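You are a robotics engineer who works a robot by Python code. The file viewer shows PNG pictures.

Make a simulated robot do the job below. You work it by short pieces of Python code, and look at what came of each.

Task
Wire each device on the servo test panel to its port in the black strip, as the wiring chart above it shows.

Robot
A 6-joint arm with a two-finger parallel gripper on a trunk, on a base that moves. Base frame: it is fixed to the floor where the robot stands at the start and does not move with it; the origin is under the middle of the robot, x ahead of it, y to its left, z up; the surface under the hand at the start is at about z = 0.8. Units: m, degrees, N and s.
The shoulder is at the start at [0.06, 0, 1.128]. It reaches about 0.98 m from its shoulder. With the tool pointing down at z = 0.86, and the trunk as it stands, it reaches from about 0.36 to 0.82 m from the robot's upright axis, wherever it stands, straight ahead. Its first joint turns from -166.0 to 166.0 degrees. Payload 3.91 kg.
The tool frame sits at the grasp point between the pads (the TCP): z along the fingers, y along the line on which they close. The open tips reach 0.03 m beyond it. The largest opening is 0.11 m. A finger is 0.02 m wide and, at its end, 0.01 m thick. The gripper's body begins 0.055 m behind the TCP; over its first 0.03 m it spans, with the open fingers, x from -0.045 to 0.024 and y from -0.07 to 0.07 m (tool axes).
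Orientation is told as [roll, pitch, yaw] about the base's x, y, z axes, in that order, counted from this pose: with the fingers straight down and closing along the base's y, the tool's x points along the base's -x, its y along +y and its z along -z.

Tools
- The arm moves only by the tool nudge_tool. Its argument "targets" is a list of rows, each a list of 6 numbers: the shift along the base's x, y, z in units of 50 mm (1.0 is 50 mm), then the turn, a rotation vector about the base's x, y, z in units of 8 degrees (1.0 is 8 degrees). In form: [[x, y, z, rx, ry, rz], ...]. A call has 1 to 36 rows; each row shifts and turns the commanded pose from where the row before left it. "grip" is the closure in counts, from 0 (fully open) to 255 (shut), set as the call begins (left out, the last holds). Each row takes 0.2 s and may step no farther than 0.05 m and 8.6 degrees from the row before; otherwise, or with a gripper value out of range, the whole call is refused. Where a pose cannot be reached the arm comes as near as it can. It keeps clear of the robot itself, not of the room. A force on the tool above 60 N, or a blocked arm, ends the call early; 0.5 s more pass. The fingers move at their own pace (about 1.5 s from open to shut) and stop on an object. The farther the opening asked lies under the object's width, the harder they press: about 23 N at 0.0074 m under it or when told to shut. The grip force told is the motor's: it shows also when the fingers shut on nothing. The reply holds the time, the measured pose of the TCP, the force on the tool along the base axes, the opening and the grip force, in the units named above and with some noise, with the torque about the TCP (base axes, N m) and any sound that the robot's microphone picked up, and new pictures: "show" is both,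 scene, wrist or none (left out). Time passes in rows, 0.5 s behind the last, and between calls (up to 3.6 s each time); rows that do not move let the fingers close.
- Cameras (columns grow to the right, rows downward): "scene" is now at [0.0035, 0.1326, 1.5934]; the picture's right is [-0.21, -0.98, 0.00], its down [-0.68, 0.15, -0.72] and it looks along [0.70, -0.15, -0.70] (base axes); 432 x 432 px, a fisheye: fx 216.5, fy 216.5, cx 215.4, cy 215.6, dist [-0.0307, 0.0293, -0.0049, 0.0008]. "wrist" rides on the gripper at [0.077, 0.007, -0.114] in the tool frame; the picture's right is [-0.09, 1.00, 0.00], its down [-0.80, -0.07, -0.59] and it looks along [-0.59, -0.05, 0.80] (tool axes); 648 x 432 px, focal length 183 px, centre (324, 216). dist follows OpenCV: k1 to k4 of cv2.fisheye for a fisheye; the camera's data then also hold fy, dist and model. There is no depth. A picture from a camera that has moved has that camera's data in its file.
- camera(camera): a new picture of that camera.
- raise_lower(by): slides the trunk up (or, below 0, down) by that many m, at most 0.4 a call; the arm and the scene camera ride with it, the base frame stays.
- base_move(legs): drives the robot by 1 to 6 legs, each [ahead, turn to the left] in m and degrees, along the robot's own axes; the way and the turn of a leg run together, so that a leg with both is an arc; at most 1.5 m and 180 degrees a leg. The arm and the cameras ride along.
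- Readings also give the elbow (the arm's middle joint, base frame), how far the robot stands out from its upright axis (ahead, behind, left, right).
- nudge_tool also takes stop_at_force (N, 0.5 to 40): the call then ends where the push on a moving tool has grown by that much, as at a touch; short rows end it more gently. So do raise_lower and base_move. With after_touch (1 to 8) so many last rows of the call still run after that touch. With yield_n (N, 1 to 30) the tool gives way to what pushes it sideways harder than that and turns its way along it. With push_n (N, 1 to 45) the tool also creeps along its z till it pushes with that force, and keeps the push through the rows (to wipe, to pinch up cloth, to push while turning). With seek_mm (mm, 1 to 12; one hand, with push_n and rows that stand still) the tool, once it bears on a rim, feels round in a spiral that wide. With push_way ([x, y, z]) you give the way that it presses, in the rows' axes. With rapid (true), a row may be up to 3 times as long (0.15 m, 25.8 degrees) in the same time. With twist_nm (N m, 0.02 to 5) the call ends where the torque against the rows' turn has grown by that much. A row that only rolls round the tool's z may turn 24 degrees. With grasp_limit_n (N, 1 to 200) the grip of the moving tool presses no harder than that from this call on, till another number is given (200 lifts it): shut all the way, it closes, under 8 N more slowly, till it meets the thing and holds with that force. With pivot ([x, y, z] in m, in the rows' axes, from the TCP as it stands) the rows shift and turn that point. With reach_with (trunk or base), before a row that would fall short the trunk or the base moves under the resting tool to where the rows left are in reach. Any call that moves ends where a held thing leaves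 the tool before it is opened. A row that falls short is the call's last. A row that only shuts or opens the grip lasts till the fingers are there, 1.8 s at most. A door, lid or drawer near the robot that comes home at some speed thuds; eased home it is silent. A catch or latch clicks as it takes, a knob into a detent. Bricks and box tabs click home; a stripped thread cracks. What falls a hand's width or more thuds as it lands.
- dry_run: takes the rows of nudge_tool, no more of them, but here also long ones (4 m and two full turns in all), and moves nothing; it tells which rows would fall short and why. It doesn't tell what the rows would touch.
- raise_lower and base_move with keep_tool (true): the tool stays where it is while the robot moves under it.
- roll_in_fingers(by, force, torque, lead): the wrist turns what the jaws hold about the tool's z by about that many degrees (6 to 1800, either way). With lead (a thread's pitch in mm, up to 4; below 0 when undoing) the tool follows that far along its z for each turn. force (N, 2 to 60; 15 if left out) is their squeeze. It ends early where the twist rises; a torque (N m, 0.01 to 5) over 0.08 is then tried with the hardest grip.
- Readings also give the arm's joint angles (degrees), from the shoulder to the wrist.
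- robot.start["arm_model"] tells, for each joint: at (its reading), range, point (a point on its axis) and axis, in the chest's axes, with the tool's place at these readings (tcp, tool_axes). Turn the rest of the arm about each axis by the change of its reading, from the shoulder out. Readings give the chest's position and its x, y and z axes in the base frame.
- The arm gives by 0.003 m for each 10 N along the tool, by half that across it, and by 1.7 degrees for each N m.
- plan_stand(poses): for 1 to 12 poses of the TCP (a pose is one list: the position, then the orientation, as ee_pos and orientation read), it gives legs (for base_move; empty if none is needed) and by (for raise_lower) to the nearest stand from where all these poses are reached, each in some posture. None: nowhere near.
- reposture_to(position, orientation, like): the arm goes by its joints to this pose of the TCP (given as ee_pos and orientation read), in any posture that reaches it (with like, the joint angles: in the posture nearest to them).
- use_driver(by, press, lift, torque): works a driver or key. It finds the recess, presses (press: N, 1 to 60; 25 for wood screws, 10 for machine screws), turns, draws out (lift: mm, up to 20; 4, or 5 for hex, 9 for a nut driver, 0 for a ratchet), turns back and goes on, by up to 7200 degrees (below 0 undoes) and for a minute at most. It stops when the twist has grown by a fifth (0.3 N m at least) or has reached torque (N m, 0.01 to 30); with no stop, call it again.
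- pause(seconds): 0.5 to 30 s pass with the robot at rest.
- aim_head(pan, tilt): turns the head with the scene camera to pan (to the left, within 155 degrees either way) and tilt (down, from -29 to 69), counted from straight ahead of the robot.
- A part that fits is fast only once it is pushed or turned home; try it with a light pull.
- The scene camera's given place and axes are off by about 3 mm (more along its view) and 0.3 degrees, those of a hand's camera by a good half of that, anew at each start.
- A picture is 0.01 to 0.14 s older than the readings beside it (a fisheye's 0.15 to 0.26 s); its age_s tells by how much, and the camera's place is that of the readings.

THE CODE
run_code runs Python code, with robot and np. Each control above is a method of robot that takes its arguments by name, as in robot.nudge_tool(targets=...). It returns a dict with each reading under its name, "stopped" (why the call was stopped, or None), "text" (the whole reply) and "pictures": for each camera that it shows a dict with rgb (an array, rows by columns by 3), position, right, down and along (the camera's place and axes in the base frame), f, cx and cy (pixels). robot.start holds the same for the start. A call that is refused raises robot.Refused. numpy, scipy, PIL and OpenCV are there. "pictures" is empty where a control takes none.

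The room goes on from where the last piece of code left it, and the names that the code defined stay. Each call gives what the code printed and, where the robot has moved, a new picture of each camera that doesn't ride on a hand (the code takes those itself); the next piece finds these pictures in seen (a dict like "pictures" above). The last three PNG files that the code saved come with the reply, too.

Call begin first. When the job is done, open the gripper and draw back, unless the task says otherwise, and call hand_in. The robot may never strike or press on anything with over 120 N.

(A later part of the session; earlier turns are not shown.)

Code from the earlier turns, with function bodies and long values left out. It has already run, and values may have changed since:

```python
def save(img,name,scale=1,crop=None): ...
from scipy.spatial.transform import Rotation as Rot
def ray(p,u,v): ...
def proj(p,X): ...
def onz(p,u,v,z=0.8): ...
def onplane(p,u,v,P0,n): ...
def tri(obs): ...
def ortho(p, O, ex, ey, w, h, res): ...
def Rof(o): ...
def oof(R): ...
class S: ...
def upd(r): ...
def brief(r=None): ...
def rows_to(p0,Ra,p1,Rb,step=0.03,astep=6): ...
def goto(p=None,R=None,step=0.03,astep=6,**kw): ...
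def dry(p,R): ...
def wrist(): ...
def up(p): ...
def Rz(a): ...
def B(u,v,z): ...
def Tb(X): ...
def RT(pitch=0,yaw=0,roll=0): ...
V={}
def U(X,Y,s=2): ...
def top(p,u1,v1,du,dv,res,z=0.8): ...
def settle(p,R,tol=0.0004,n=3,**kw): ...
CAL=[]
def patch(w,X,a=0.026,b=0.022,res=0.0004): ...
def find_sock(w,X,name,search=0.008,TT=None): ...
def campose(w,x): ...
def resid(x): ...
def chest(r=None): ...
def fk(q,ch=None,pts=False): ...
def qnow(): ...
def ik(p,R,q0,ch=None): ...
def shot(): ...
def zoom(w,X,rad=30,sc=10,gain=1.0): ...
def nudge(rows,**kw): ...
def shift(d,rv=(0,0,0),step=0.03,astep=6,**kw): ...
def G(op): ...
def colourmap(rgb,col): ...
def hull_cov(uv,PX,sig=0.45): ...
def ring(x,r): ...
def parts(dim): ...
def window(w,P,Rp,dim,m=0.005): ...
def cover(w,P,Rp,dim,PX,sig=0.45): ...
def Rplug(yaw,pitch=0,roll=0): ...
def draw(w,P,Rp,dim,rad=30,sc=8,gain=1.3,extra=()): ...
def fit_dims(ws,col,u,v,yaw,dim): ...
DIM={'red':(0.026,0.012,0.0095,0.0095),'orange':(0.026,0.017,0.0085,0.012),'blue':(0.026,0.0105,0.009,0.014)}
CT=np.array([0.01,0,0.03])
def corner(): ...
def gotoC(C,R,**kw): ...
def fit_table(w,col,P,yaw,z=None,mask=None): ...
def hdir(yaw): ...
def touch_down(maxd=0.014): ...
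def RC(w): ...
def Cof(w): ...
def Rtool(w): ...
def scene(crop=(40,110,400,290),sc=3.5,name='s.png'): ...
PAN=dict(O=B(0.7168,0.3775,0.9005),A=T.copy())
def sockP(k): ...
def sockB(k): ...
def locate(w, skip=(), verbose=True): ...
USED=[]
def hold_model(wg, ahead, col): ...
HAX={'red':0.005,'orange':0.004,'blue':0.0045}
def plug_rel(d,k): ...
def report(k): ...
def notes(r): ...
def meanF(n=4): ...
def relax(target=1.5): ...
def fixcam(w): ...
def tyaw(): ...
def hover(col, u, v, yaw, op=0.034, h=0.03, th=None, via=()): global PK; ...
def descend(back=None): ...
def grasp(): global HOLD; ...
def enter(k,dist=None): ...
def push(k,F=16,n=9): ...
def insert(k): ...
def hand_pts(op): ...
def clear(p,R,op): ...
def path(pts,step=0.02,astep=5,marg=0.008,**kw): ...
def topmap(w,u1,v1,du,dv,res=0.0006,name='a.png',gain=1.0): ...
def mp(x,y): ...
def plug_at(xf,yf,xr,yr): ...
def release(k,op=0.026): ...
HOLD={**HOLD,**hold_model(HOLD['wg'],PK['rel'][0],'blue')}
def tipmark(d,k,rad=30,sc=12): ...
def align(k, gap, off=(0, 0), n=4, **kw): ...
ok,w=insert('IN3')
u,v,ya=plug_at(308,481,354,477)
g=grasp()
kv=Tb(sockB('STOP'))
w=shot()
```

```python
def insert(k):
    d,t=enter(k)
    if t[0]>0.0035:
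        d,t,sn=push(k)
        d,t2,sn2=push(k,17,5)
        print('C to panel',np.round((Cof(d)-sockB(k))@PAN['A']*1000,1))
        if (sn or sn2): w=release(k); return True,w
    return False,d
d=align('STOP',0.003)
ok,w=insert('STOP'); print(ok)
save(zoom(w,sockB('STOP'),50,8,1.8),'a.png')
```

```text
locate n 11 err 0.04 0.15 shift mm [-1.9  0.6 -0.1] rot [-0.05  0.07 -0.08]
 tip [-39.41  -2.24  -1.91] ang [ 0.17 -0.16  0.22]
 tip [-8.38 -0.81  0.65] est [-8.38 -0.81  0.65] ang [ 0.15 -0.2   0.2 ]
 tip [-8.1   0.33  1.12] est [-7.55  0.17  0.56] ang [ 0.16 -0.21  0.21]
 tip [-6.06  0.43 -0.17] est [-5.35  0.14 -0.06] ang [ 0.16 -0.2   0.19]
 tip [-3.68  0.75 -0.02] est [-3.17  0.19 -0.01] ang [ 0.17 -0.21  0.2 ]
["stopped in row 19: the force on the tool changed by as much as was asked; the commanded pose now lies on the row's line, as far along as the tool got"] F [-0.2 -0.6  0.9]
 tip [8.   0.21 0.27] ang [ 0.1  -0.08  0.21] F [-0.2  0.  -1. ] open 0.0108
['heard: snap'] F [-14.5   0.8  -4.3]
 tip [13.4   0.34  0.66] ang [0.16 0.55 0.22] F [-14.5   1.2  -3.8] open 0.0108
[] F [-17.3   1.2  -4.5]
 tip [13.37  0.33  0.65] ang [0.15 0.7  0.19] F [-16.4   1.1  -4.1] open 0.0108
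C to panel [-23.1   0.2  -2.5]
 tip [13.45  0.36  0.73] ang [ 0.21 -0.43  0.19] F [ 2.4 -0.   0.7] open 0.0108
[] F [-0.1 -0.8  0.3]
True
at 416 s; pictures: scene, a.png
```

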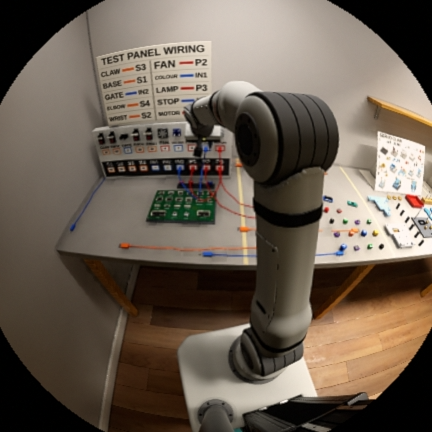

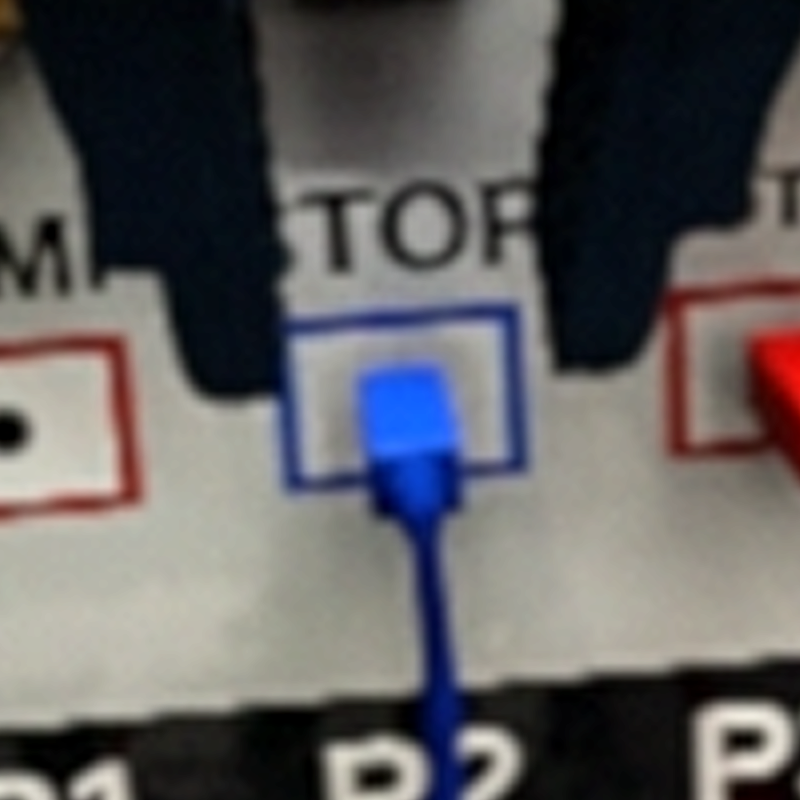

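```python
path([((0.60,0.19,1.02),30,0),((0.52,-0.09,1.0),0,0)],grip=G(0.11))
w=shot(); topmap(w,0.74,0.32,0.44,0.72,0.0006)
```

```text
at 421 s; pictures: scene, a.png
```

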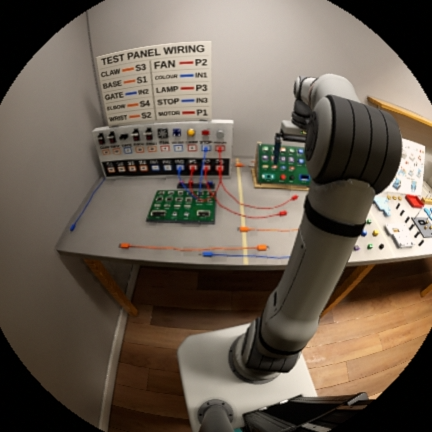

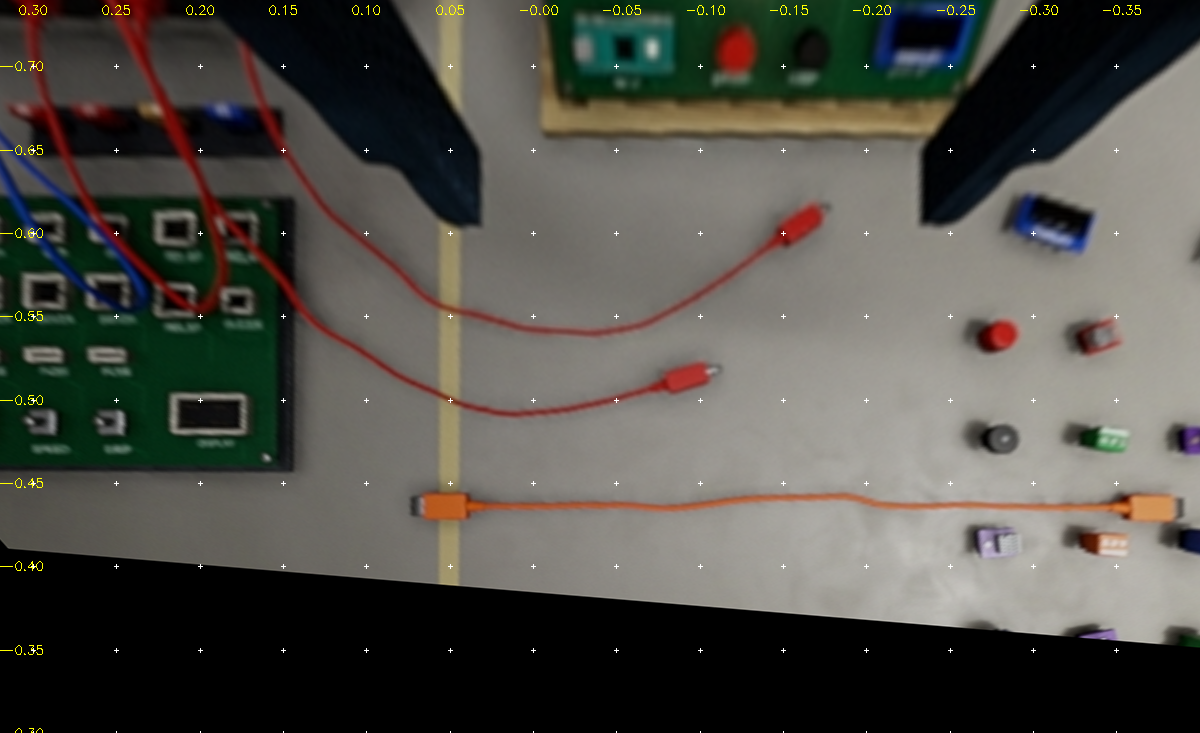

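```python
u,v,ya=plug_at(820,212,784,234); print(u,v,ya)
w=hover('red',u,v,ya,op=0.032,via=[((0.57,-0.13,0.94),25,-35)])
w=descend(); g=grasp(); save(np.hstack([PK['im'],PK['im2'],g]),'b.png')
kv=Tb(sockB('LAMP'))
path([((0.58,-0.13,0.90),42,-58),((0.54,-0.02,0.98),42,-40),((0.54,0.13,1.0),42,-10),((0.57,kv[1],0.99),42,0),((0.65,kv[1],kv[2]-0.003),42,0)])
w=shot(); brief(); save(up(w),'a.png',2); s=scene()
```

```text
0.6128 -0.17199999999999993 -58.57043438516145
Traceback (most recent call last):
  File "code50", line 3, in <module>
    w=hover('red',u,v,ya,op=0.032,via=[((0.57,-0.13,0.94),25,-35)])
  File "code32", line 10, in hover
    path(list(via)+[((C[0],C[1],ZT+h+0.03),th,yaw),((C[0],C[1],ZT+h),th,yaw)],grip=G(op))
    ~~~~^^^^^^^^^^^^^^^^^^^^^^^^^^^^^^^^^^^^^^^^^^^^^^^^^^^^^^^^^^^^^^^^^^^^^^^^^^^^^^^^^
  File "code38", line 28, in path
    if bad: raise RuntimeError(f'too near {bad}')
            ^^^^^^^^^^^^^^^^^^^^^^^^^^^^^^^^^^^^^
RuntimeError: too near {'stand': np.float64(-0.002)}
at 421 s; pictures: none, as the robot has not moved
```

```python
def setgrip(op): return nudge([[0]*6],grip=G(op))
setgrip(0.032); brief()
w=hover('red',u,v,ya,op=0.032,via=[((0.57,-0.13,0.94),25,-35)])
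w=descend(); g=grasp(); save(np.hstack([PK['im'],PK['im2'],g]),'b.png')
kv=Tb(sockB('LAMP'))
path([((0.58,-0.13,0.90),42,-58),((0.54,-0.02,0.98),42,-40),((0.54,0.13,1.0),42,-10),((0.57,kv[1],0.99),42,0),((0.65,kv[1],kv[2]-0.003),42,0)])
w=shot(); brief(); save(up(w),'a.png',2); s=scene()
```

```text
t 422.0 pos [0.4898, -0.2171, 1.0297] ori [0.1, 0.0, -13.8] F [0.0, 0.2, -0.7] T [-0.01, -0.01, 0.04] open 0.0315 gf 0.1 stop None
plug [ 0.6155 -0.1749  0.8048] -56.7 res 0.111 q [18.4, 18.2, 0.0, 111.4, -58.9, 39.4, 98.1]
 touch z 0.8002 rel mm [21.8 -0.3  4.3] yaw 0.9 res 0.151
t 434.3 pos [0.5435, -0.2881, 0.8496] ori [0.0, -42.1, -70.7] F [0.0, 0.4, -1.7] T [0.01, -0.01, 0.0] open 0.0121 gf 22.9 stop None
t 441.6 pos [0.6774, 0.083, 0.9653] ori [0.1, -42.2, -14.2] F [-0.4, 0.6, -0.3] T [0.01, 0.01, 0.01] open 0.0121 gf 23.1 stop None
at 442 s; pictures: scene, b.png, a.png, s.png
```

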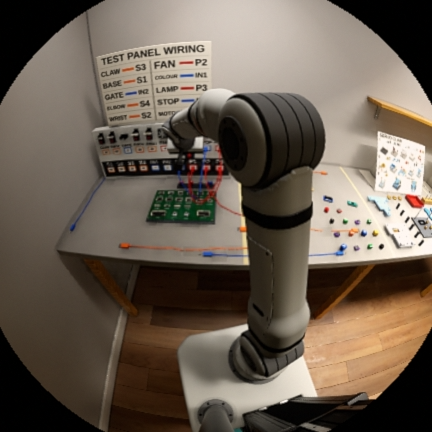

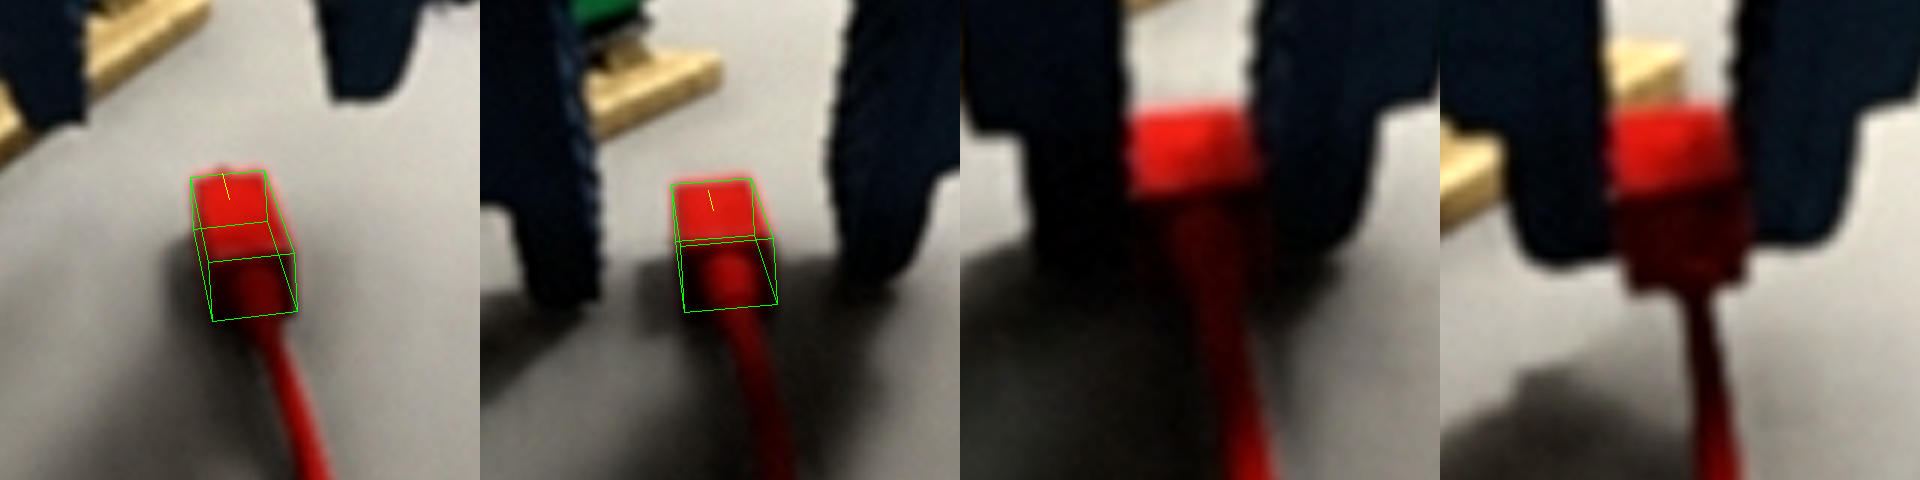

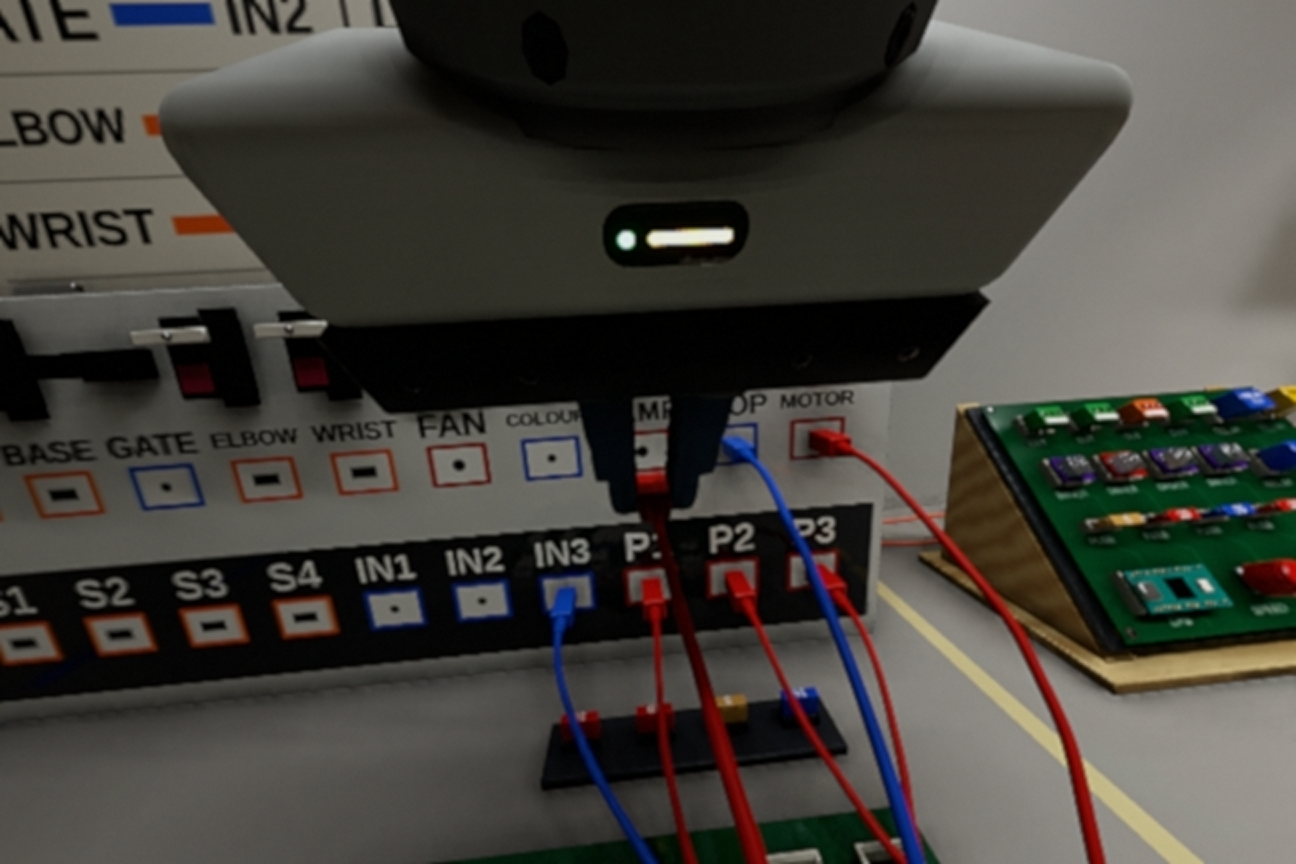

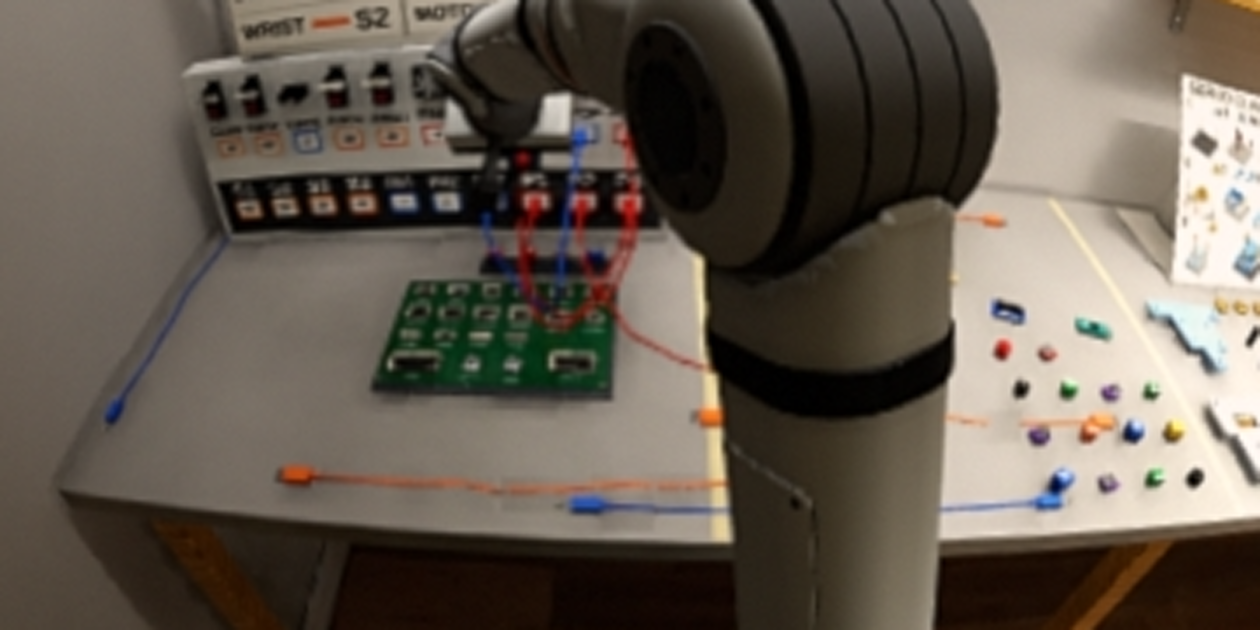

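```python
d=align('LAMP',0.003)
ok,w=insert('LAMP'); print(ok)
save(zoom(w,sockB('LAMP'),50,8,1.8),'b.png')
if ok:
    path([((0.60,0.25,1.02),30,0),((0.40,-0.05,0.99),0,0)],grip=G(0.11))
    w=shot(); topmap(w,0.68,0.32,0.42,0.72,0.0006)
```

```text
locate n 12 err 0.04 0.14 shift mm [-0.2 -0.4 -1.4] rot [-0.11 -0.   -0.07]
 tip [-44.1   -0.58  -1.9 ] ang [ 0.13 -0.15  0.  ]
 tip [-9.54  0.09  1.  ] est [-9.54  0.09  1.  ] ang [ 0.13 -0.18  0.05]
 tip [-7.8   0.4  -0.03] est [-7.4   0.2  -0.01] ang [ 0.13 -0.17  0.06]
 tip [-5.36  0.59 -0.22] est [-5.12  0.2  -0.07] ang [ 0.12 -0.17  0.03]
 tip [-3.24  0.72  0.41] est [-3.06  0.18  0.1 ] ang [ 0.13 -0.18  0.03]
["stopped in row 16: the force on the tool changed by as much as was asked; the commanded pose now lies on the row's line, as far along as the tool got"] F [-0.4  3.  -1. ]
 tip [ 5.32  0.36 -0.16] ang [0.27 0.21 0.36] F [-1.   3.1 -0.6] open 0.0121
['heard: snap'] F [-13.9   3.3  -2.7]
 tip [10.82  0.33 -0.21] ang [0.23 0.83 0.23] F [-14.    2.6  -2.2] open 0.0121
[] F [-16.    2.7  -3.6]
 tip [10.81  0.32 -0.21] ang [0.19 0.92 0.22] F [-16.3   2.6  -2.9] open 0.0121
C to panel [-20.6   0.2  -3.9]
 tip [10.85  0.33 -0.11] ang [ 0.24 -0.2   0.22] F [ 4.7  0.3 -1. ] open 0.0121
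[] F [-0.8 -0.5  0.4]
True
at 471 s; pictures: scene, b.png, a.png
```

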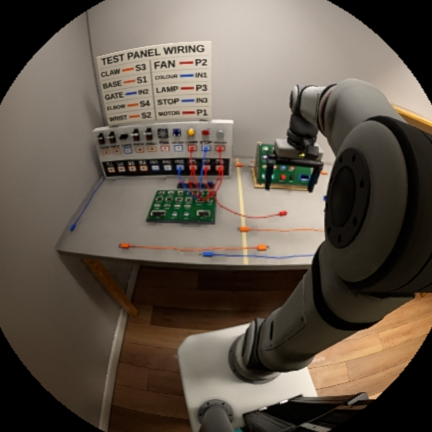

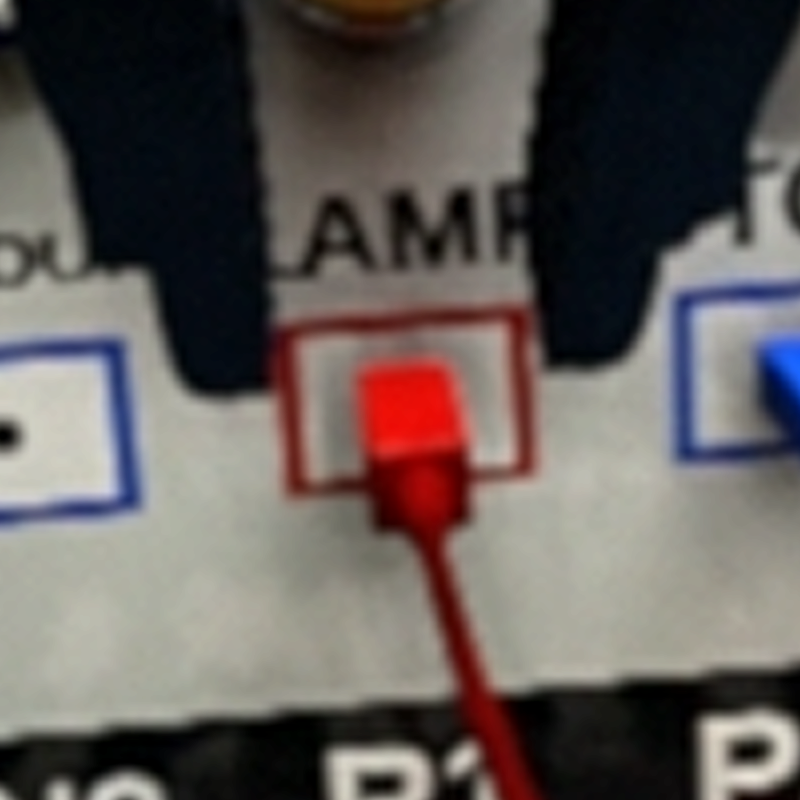

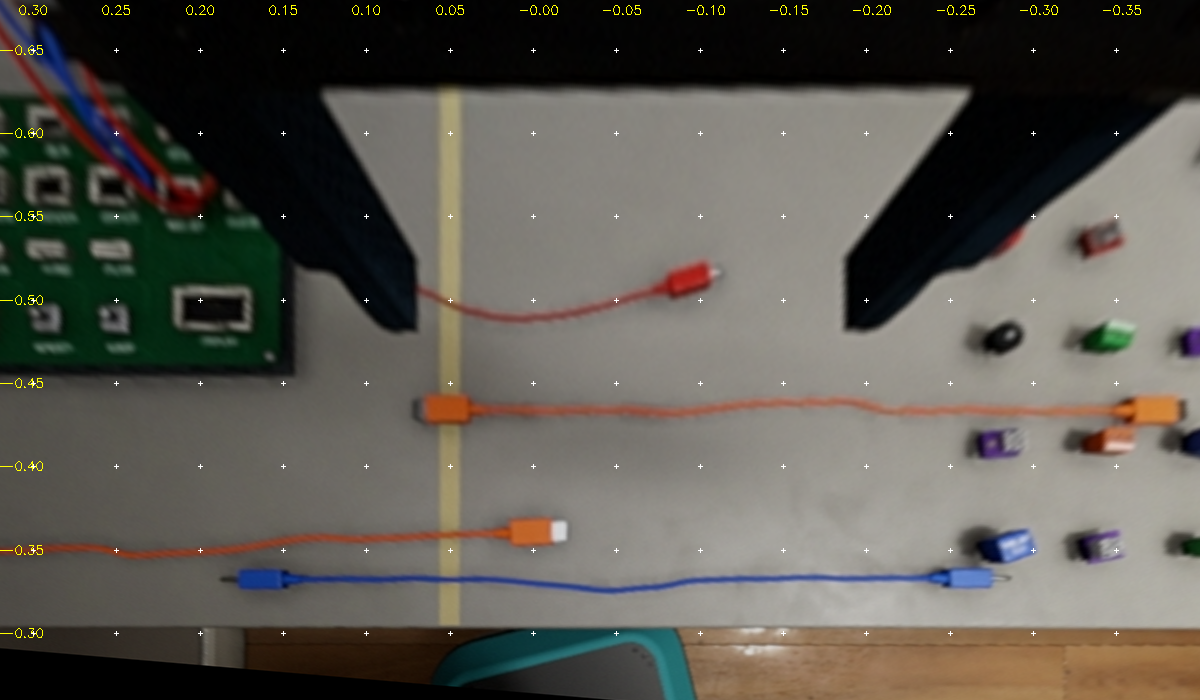

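```python
Va,Vb,Vc,Vd,C1,C2=[fixcam(x) for x in (V['a'],V['b'],V['c'],V['d'],CAL[1],CAL[2])]
def T3(*o):
    X,res=tri([(w_,*U(x,y)) for w_,x,y in o]); return np.round(Tb(X),4),np.round(np.abs(res).max(),1)
print('left post top',T3((Va,1178,374),(Vb,936,388),(C1,1092,326),(C2,1047,462)))
print('right post top',T3((Vc,741,404),(Vd,765,493)))
print('board top right',T3((Vc,750,411),(Vd,778,503)))
print('panel top right back',T3((Vc,227,376),(Vd,129,532)))
print('panel top right front',T3((Vc,200,432),(Vd,84,627)))
for n,(x,y) in dict(OdR=(670,460),OdL=(310,482),OcR=(836,500),OcL=(463,514),edge=(700,437),wall=(700,424),baseFR=(773,660),baseFL=(501,686)).items():
    print(n,np.round(Tb(onz(Vd,*U(x,y),0.805 if n[0]=='O' else 0.8)),3))
save(up(Vd),'a.png',5,(130,190,450,290))
```

```text
left post top (array([ 0.7914, -0.0157,  0.9445]), np.float64(2.0))
right post top (array([ 0.7869, -0.2454,  0.9454]), np.float64(0.7))
board top right (array([ 0.7779, -0.2521,  0.9469]), np.float64(0.2))
panel top right back (array([0.7616, 0.0906, 1.047 ]), np.float64(2.7))
panel top right front (array([0.7228, 0.0868, 1.0468]), np.float64(1.8))
OdR [ 0.878 -0.189  0.805]
OdL [0.882 0.235 0.805]
OcR [ 0.813 -0.378  0.805]
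OcL [0.83  0.052 0.805]
edge [ 0.909 -0.232  0.8  ]
wall [ 0.927 -0.235  0.8  ]
baseFR [ 0.662 -0.268  0.8  ]
baseFL [ 0.662 -0.005  0.8  ]
at 471 s; pictures: a.png
```

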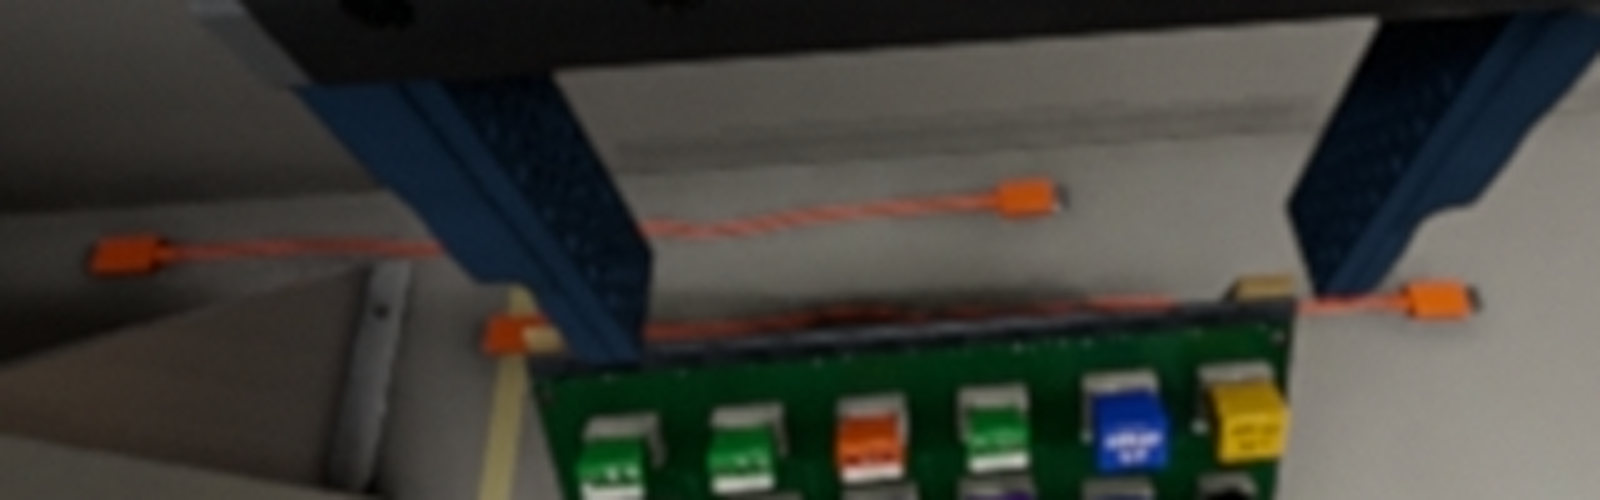

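```python
DIM['orange']=(0.0255,0.017,0.008,0.012); HAX['orange']=0.0036
setgrip(0.036)
w=hover('orange',0.3495,0.441,91,op=0.036,via=[((0.38,0.20,0.97),15,30),((0.36,0.38,0.93),30,70)])
save(up(w),'a.png',2)
w=descend(); g=grasp(); save(np.hstack([PK['im'],PK['im2'],g]),'b.png')
```

```text
plug [0.3485 0.44   0.8042] 91.5 res 0.142 q [-26.8, 7.8, 0.0, 125.9, 64.4, 34.4, -101.6]
 touch z 0.7997 rel mm [23.2 -0.1  3.7] yaw 0.3 res 0.183
t 487.0 pos [0.4374, 0.3105, 0.8488] ori [-0.1, -42.3, 77.4] F [-0.3, -0.6, -0.4] T [0.04, 0.01, -0.03] open 0.0148 gf 22.6 stop None
at 487 s; pictures: scene, a.png, b.png
```

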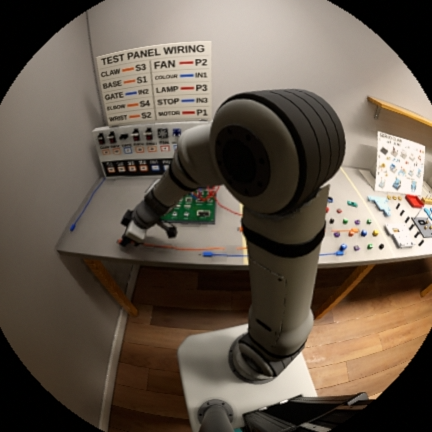

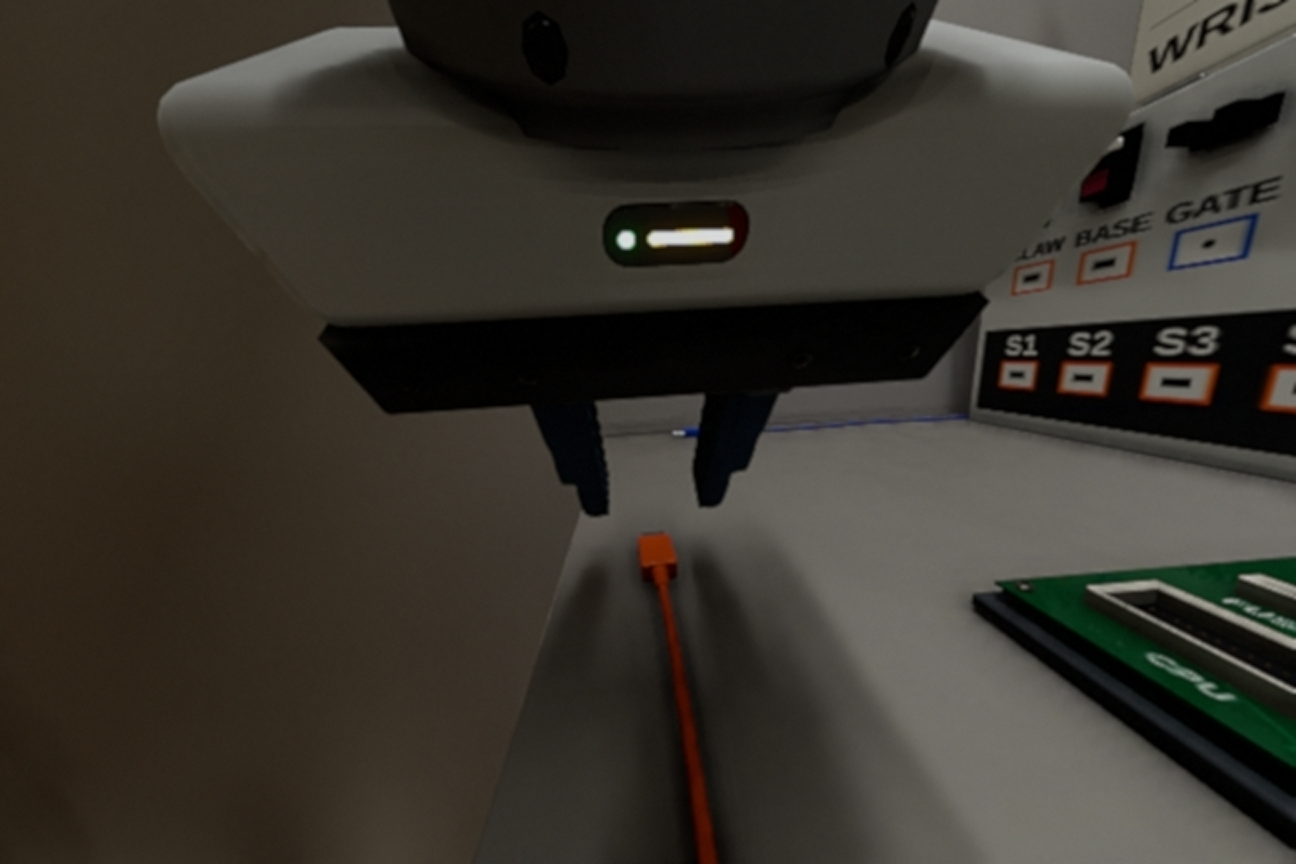

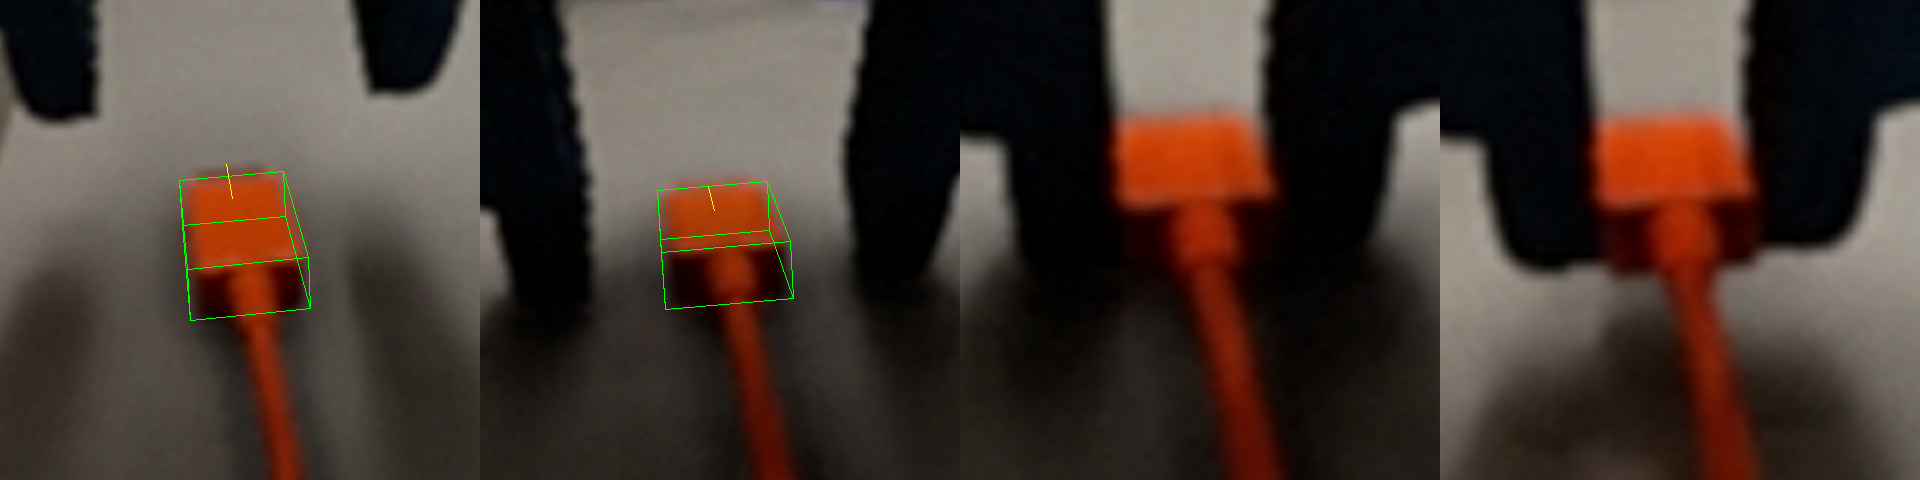

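```python
DIM['orange']=(0.0255,0.0155,0.0072,0.012); HAX['orange']=0.0031; HOLD={**HOLD,**hold_model(HOLD['wg'],PK['rel'][0],'orange')}
kv=Tb(sockB('S4'))
path([((0.37,0.47,0.86),42,88),((0.42,0.61,0.88),42,80),((0.52,0.54,0.94),42,45),((0.60,kv[1]+0.01,0.91),42,5),((0.65,kv[1],kv[2]-0.002),42,0)])
d=align('S4',0.003)
w=shot(); d=locate(w,skip=USED+['S4'])
save(tipmark(d,'S4'),'a.png'); s=scene()
```

```text
locate n 4 err 0.02 0.03 shift mm [-0.3  0.3 -0.6] rot [0.01 0.05 0.01]
 tip [-41.88  -2.17  -0.58] ang [0.04 0.64 0.38]
 tip [-9.08  0.92  0.52] est [-9.08  0.92  0.52] ang [ 0.04 -0.19 -0.19]
 tip [-6.89 -0.96  0.21] est [-6.94 -0.48  0.1 ] ang [ 0.07 -0.04 -0.19]
 tip [-5.   -0.15  0.66] est [-5.   -0.05  0.22] ang [ 0.07 -0.02 -0.2 ]
 tip [-2.85 -0.02 -0.68] est [-2.96 -0.01 -0.17] ang [ 0.07 -0.01 -0.21]
locate n 6 err 0.04 0.07 shift mm [-0.5  0.2 -0.7] rot [-0.1   0.1   0.01]
at 500 s; pictures: scene, a.png, s.png
```

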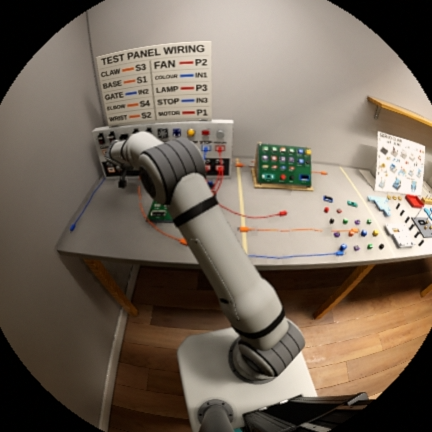

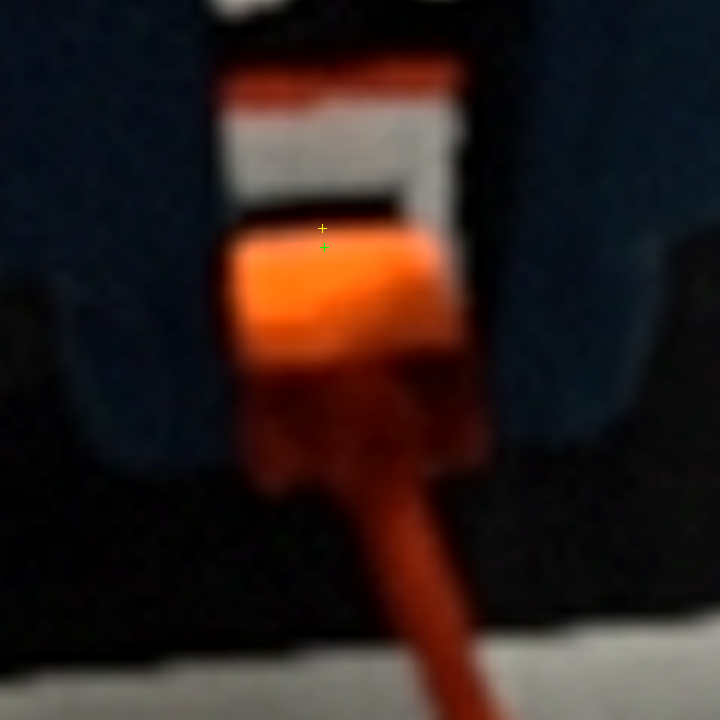

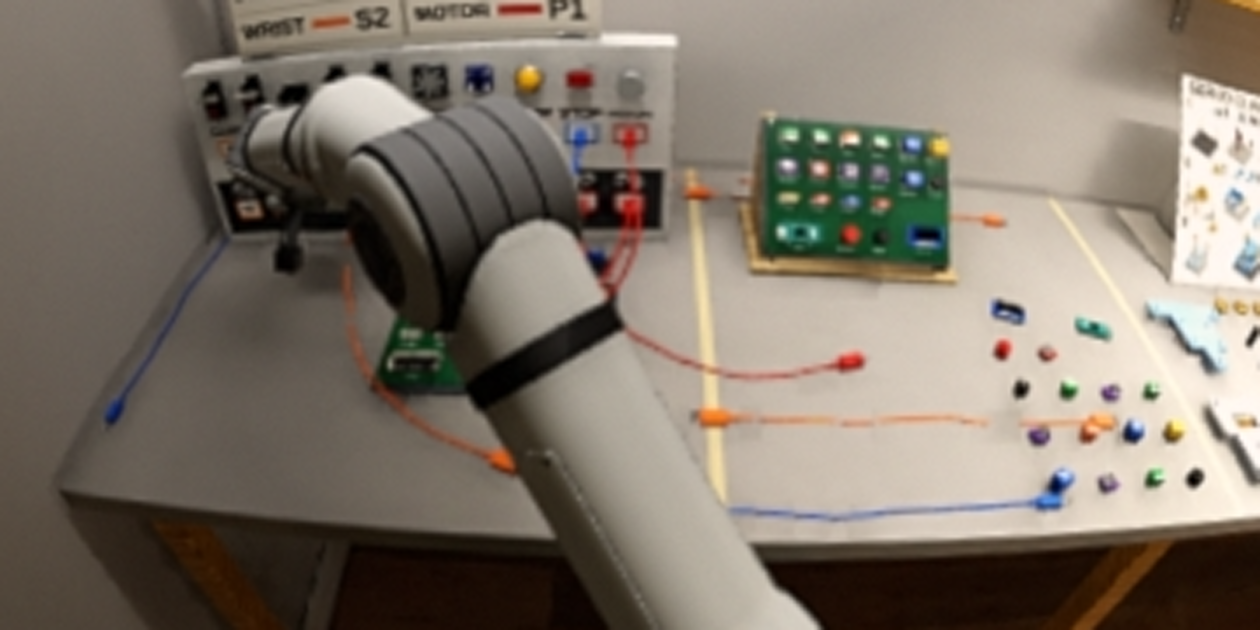

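```python
ok,w=insert('S4'); print(ok)
save(zoom(w,sockB('S4'),50,8,1.8),'a.png')
```

```text
["stopped in row 13: the force on the tool changed by as much as was asked; the commanded pose now lies on the row's line, as far along as the tool got"] F [-0.4  0.4  2.8]
 tip [3.79 0.49 0.18] ang [ 0.08 -0.27 -0.21] F [-0.6 -0.6  2.2] open 0.0148
['heard: snap'] F [-13.6  -3.    2.3]
 tip [10.18  0.39  0.1 ] ang [-0.09  0.47 -0.36] F [-13.7  -2.6   2.1] open 0.0148
[] F [-16.5  -2.9   1.9]
 tip [10.23  0.45  0.06] ang [-0.1   0.63 -0.38] F [-16.3  -3.6   1.8] open 0.0148
C to panel [-25.    0.7  -2.7]
 tip [10.17  0.44  0.16] ang [ 0.02 -0.23 -0.22] F [ 2.5  0.3 -0.9] open 0.0148
[] F [-0.5 -0.3  0.8]
True
at 519 s; pictures: scene, a.png
```

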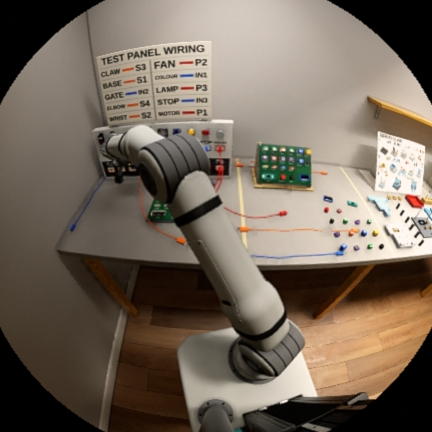

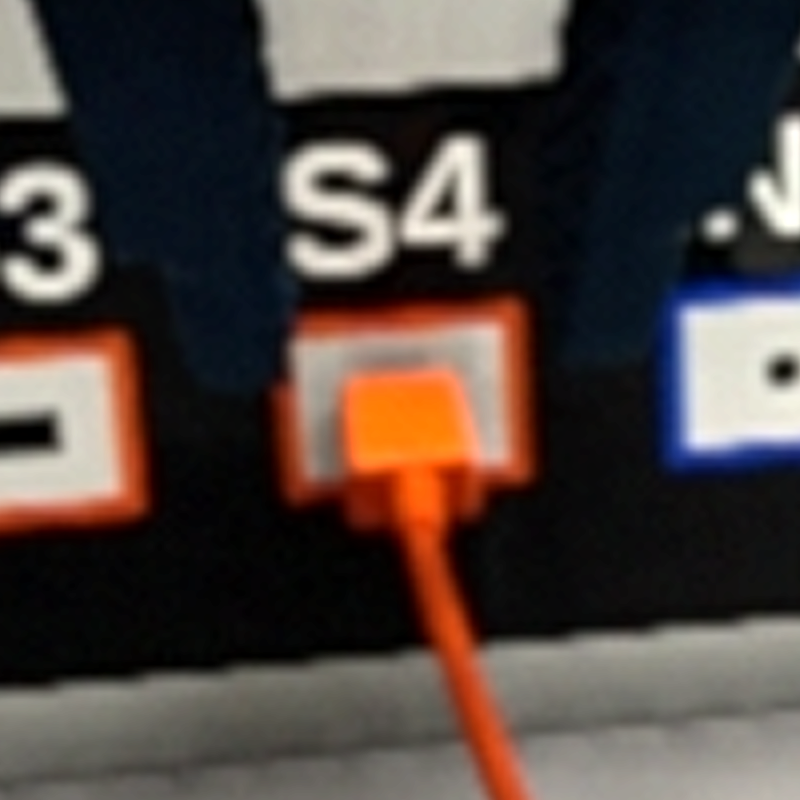

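```python
path([((0.58,0.44,0.96),35,0),((0.42,0.22,0.98),0,0)],grip=G(0.11))
w=shot(); topmap(w,0.68,0.60,0.42,0.72,0.0006,gain=1.2)
setgrip(0.03)
w=hover('blue',0.3325,0.1765,90,op=0.03,via=[((0.37,0.17,0.95),22,45)])
w=descend(); save(np.hstack([PK['im'],PK['im2']]),'b.png')
```

```text
plug [0.3338 0.1762 0.8047] 90.1 res 0.12 q [16.9, -7.0, 0.0, 142.8, 51.4, 59.2, -126.2]
 touch z 0.7996 rel mm [22.5 -0.1  4.2] yaw -0.3 res 0.145
at 535 s; pictures: scene, a.png, b.png
```

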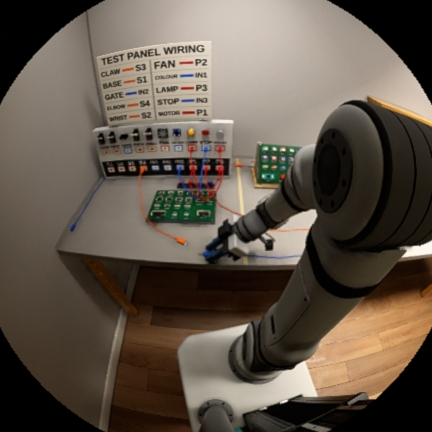

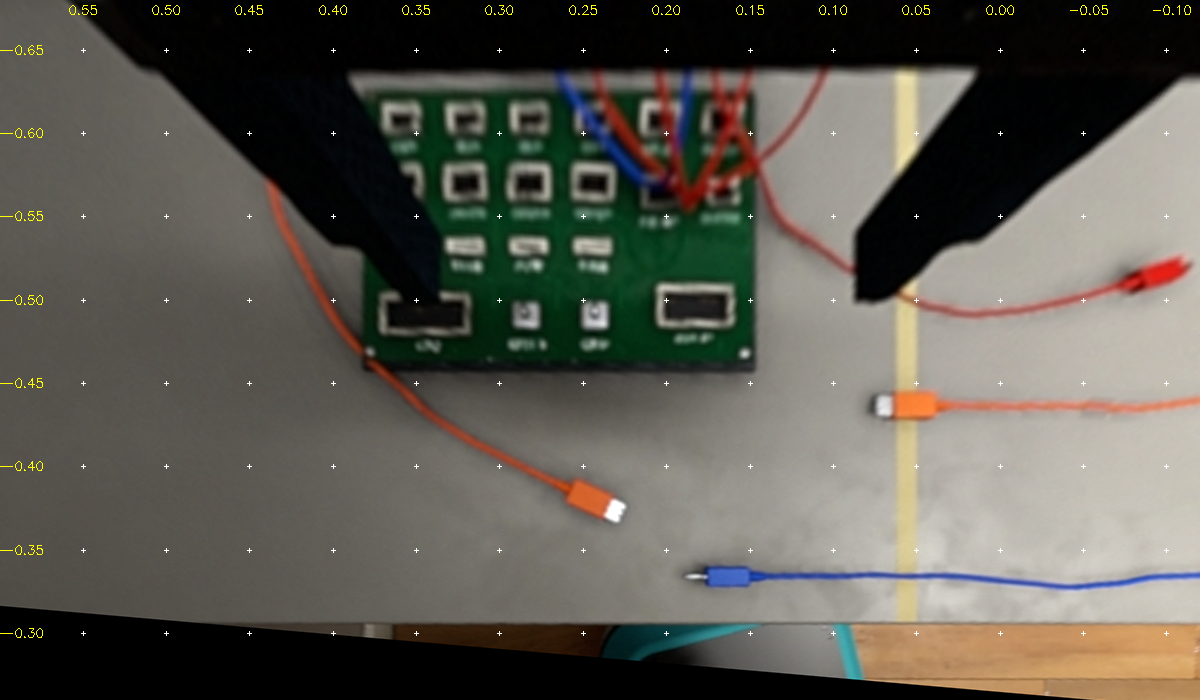

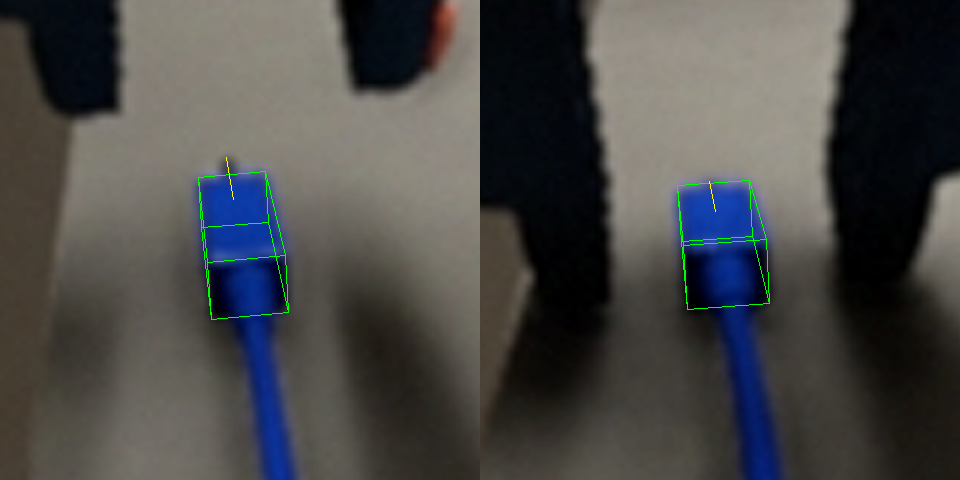

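```python
g=grasp()
kv=Tb(sockB('IN2'))
path([((0.333,0.26,0.87),42,90),((0.37,0.37,0.94),42,85),((0.45,0.45,0.97),42,70),((0.55,0.41,0.97),42,35),((0.61,kv[1]+0.005,0.91),42,3),((0.65,kv[1],kv[2]-0.002),42,0)])
OFF=(0.0003,0.0002)
d=align('IN2',0.003,OFF)
w=shot(); d=locate(w,skip=USED+['IN2'])
save(np.hstack([g,tipmark(d,'IN2',30,8)]),'a.png'); s=scene(); save(up(w),'b.png',2)
```

```text
t 538.9 pos [0.3583, 0.0593, 0.8468] ori [-0.2, -42.2, 76.4] F [-0.1, -0.5, -0.7] T [-0.05, 0.01, 0.0] open 0.011 gf 23.0 stop None
locate n 6 err 0.03 0.04 shift mm [-0.1 -1.4  0.7] rot [-0.   -0.    0.07]
 tip [-40.99   0.04  -0.2 ] ang [0.14 0.19 0.28]
 tip [-6.74  0.5   1.01] est [-6.74  0.5   1.01] ang [0.12 0.25 0.23]
 tip [-7.63  0.59  0.67] est [-7.32  0.45  0.44] ang [0.13 0.25 0.24]
 tip [-4.5   0.75  0.45] est [-4.83  0.45  0.28] ang [0.13 0.24 0.22]
 tip [-2.91  1.    0.58] est [-2.98  0.47  0.29] ang [0.12 0.24 0.21]
locate n 5 err 0.02 0.06 shift mm [-1.1 -0.2 -0.6] rot [0.05 0.08 0.03]
at 554 s; pictures: scene, a.png, s.png, b.png
```

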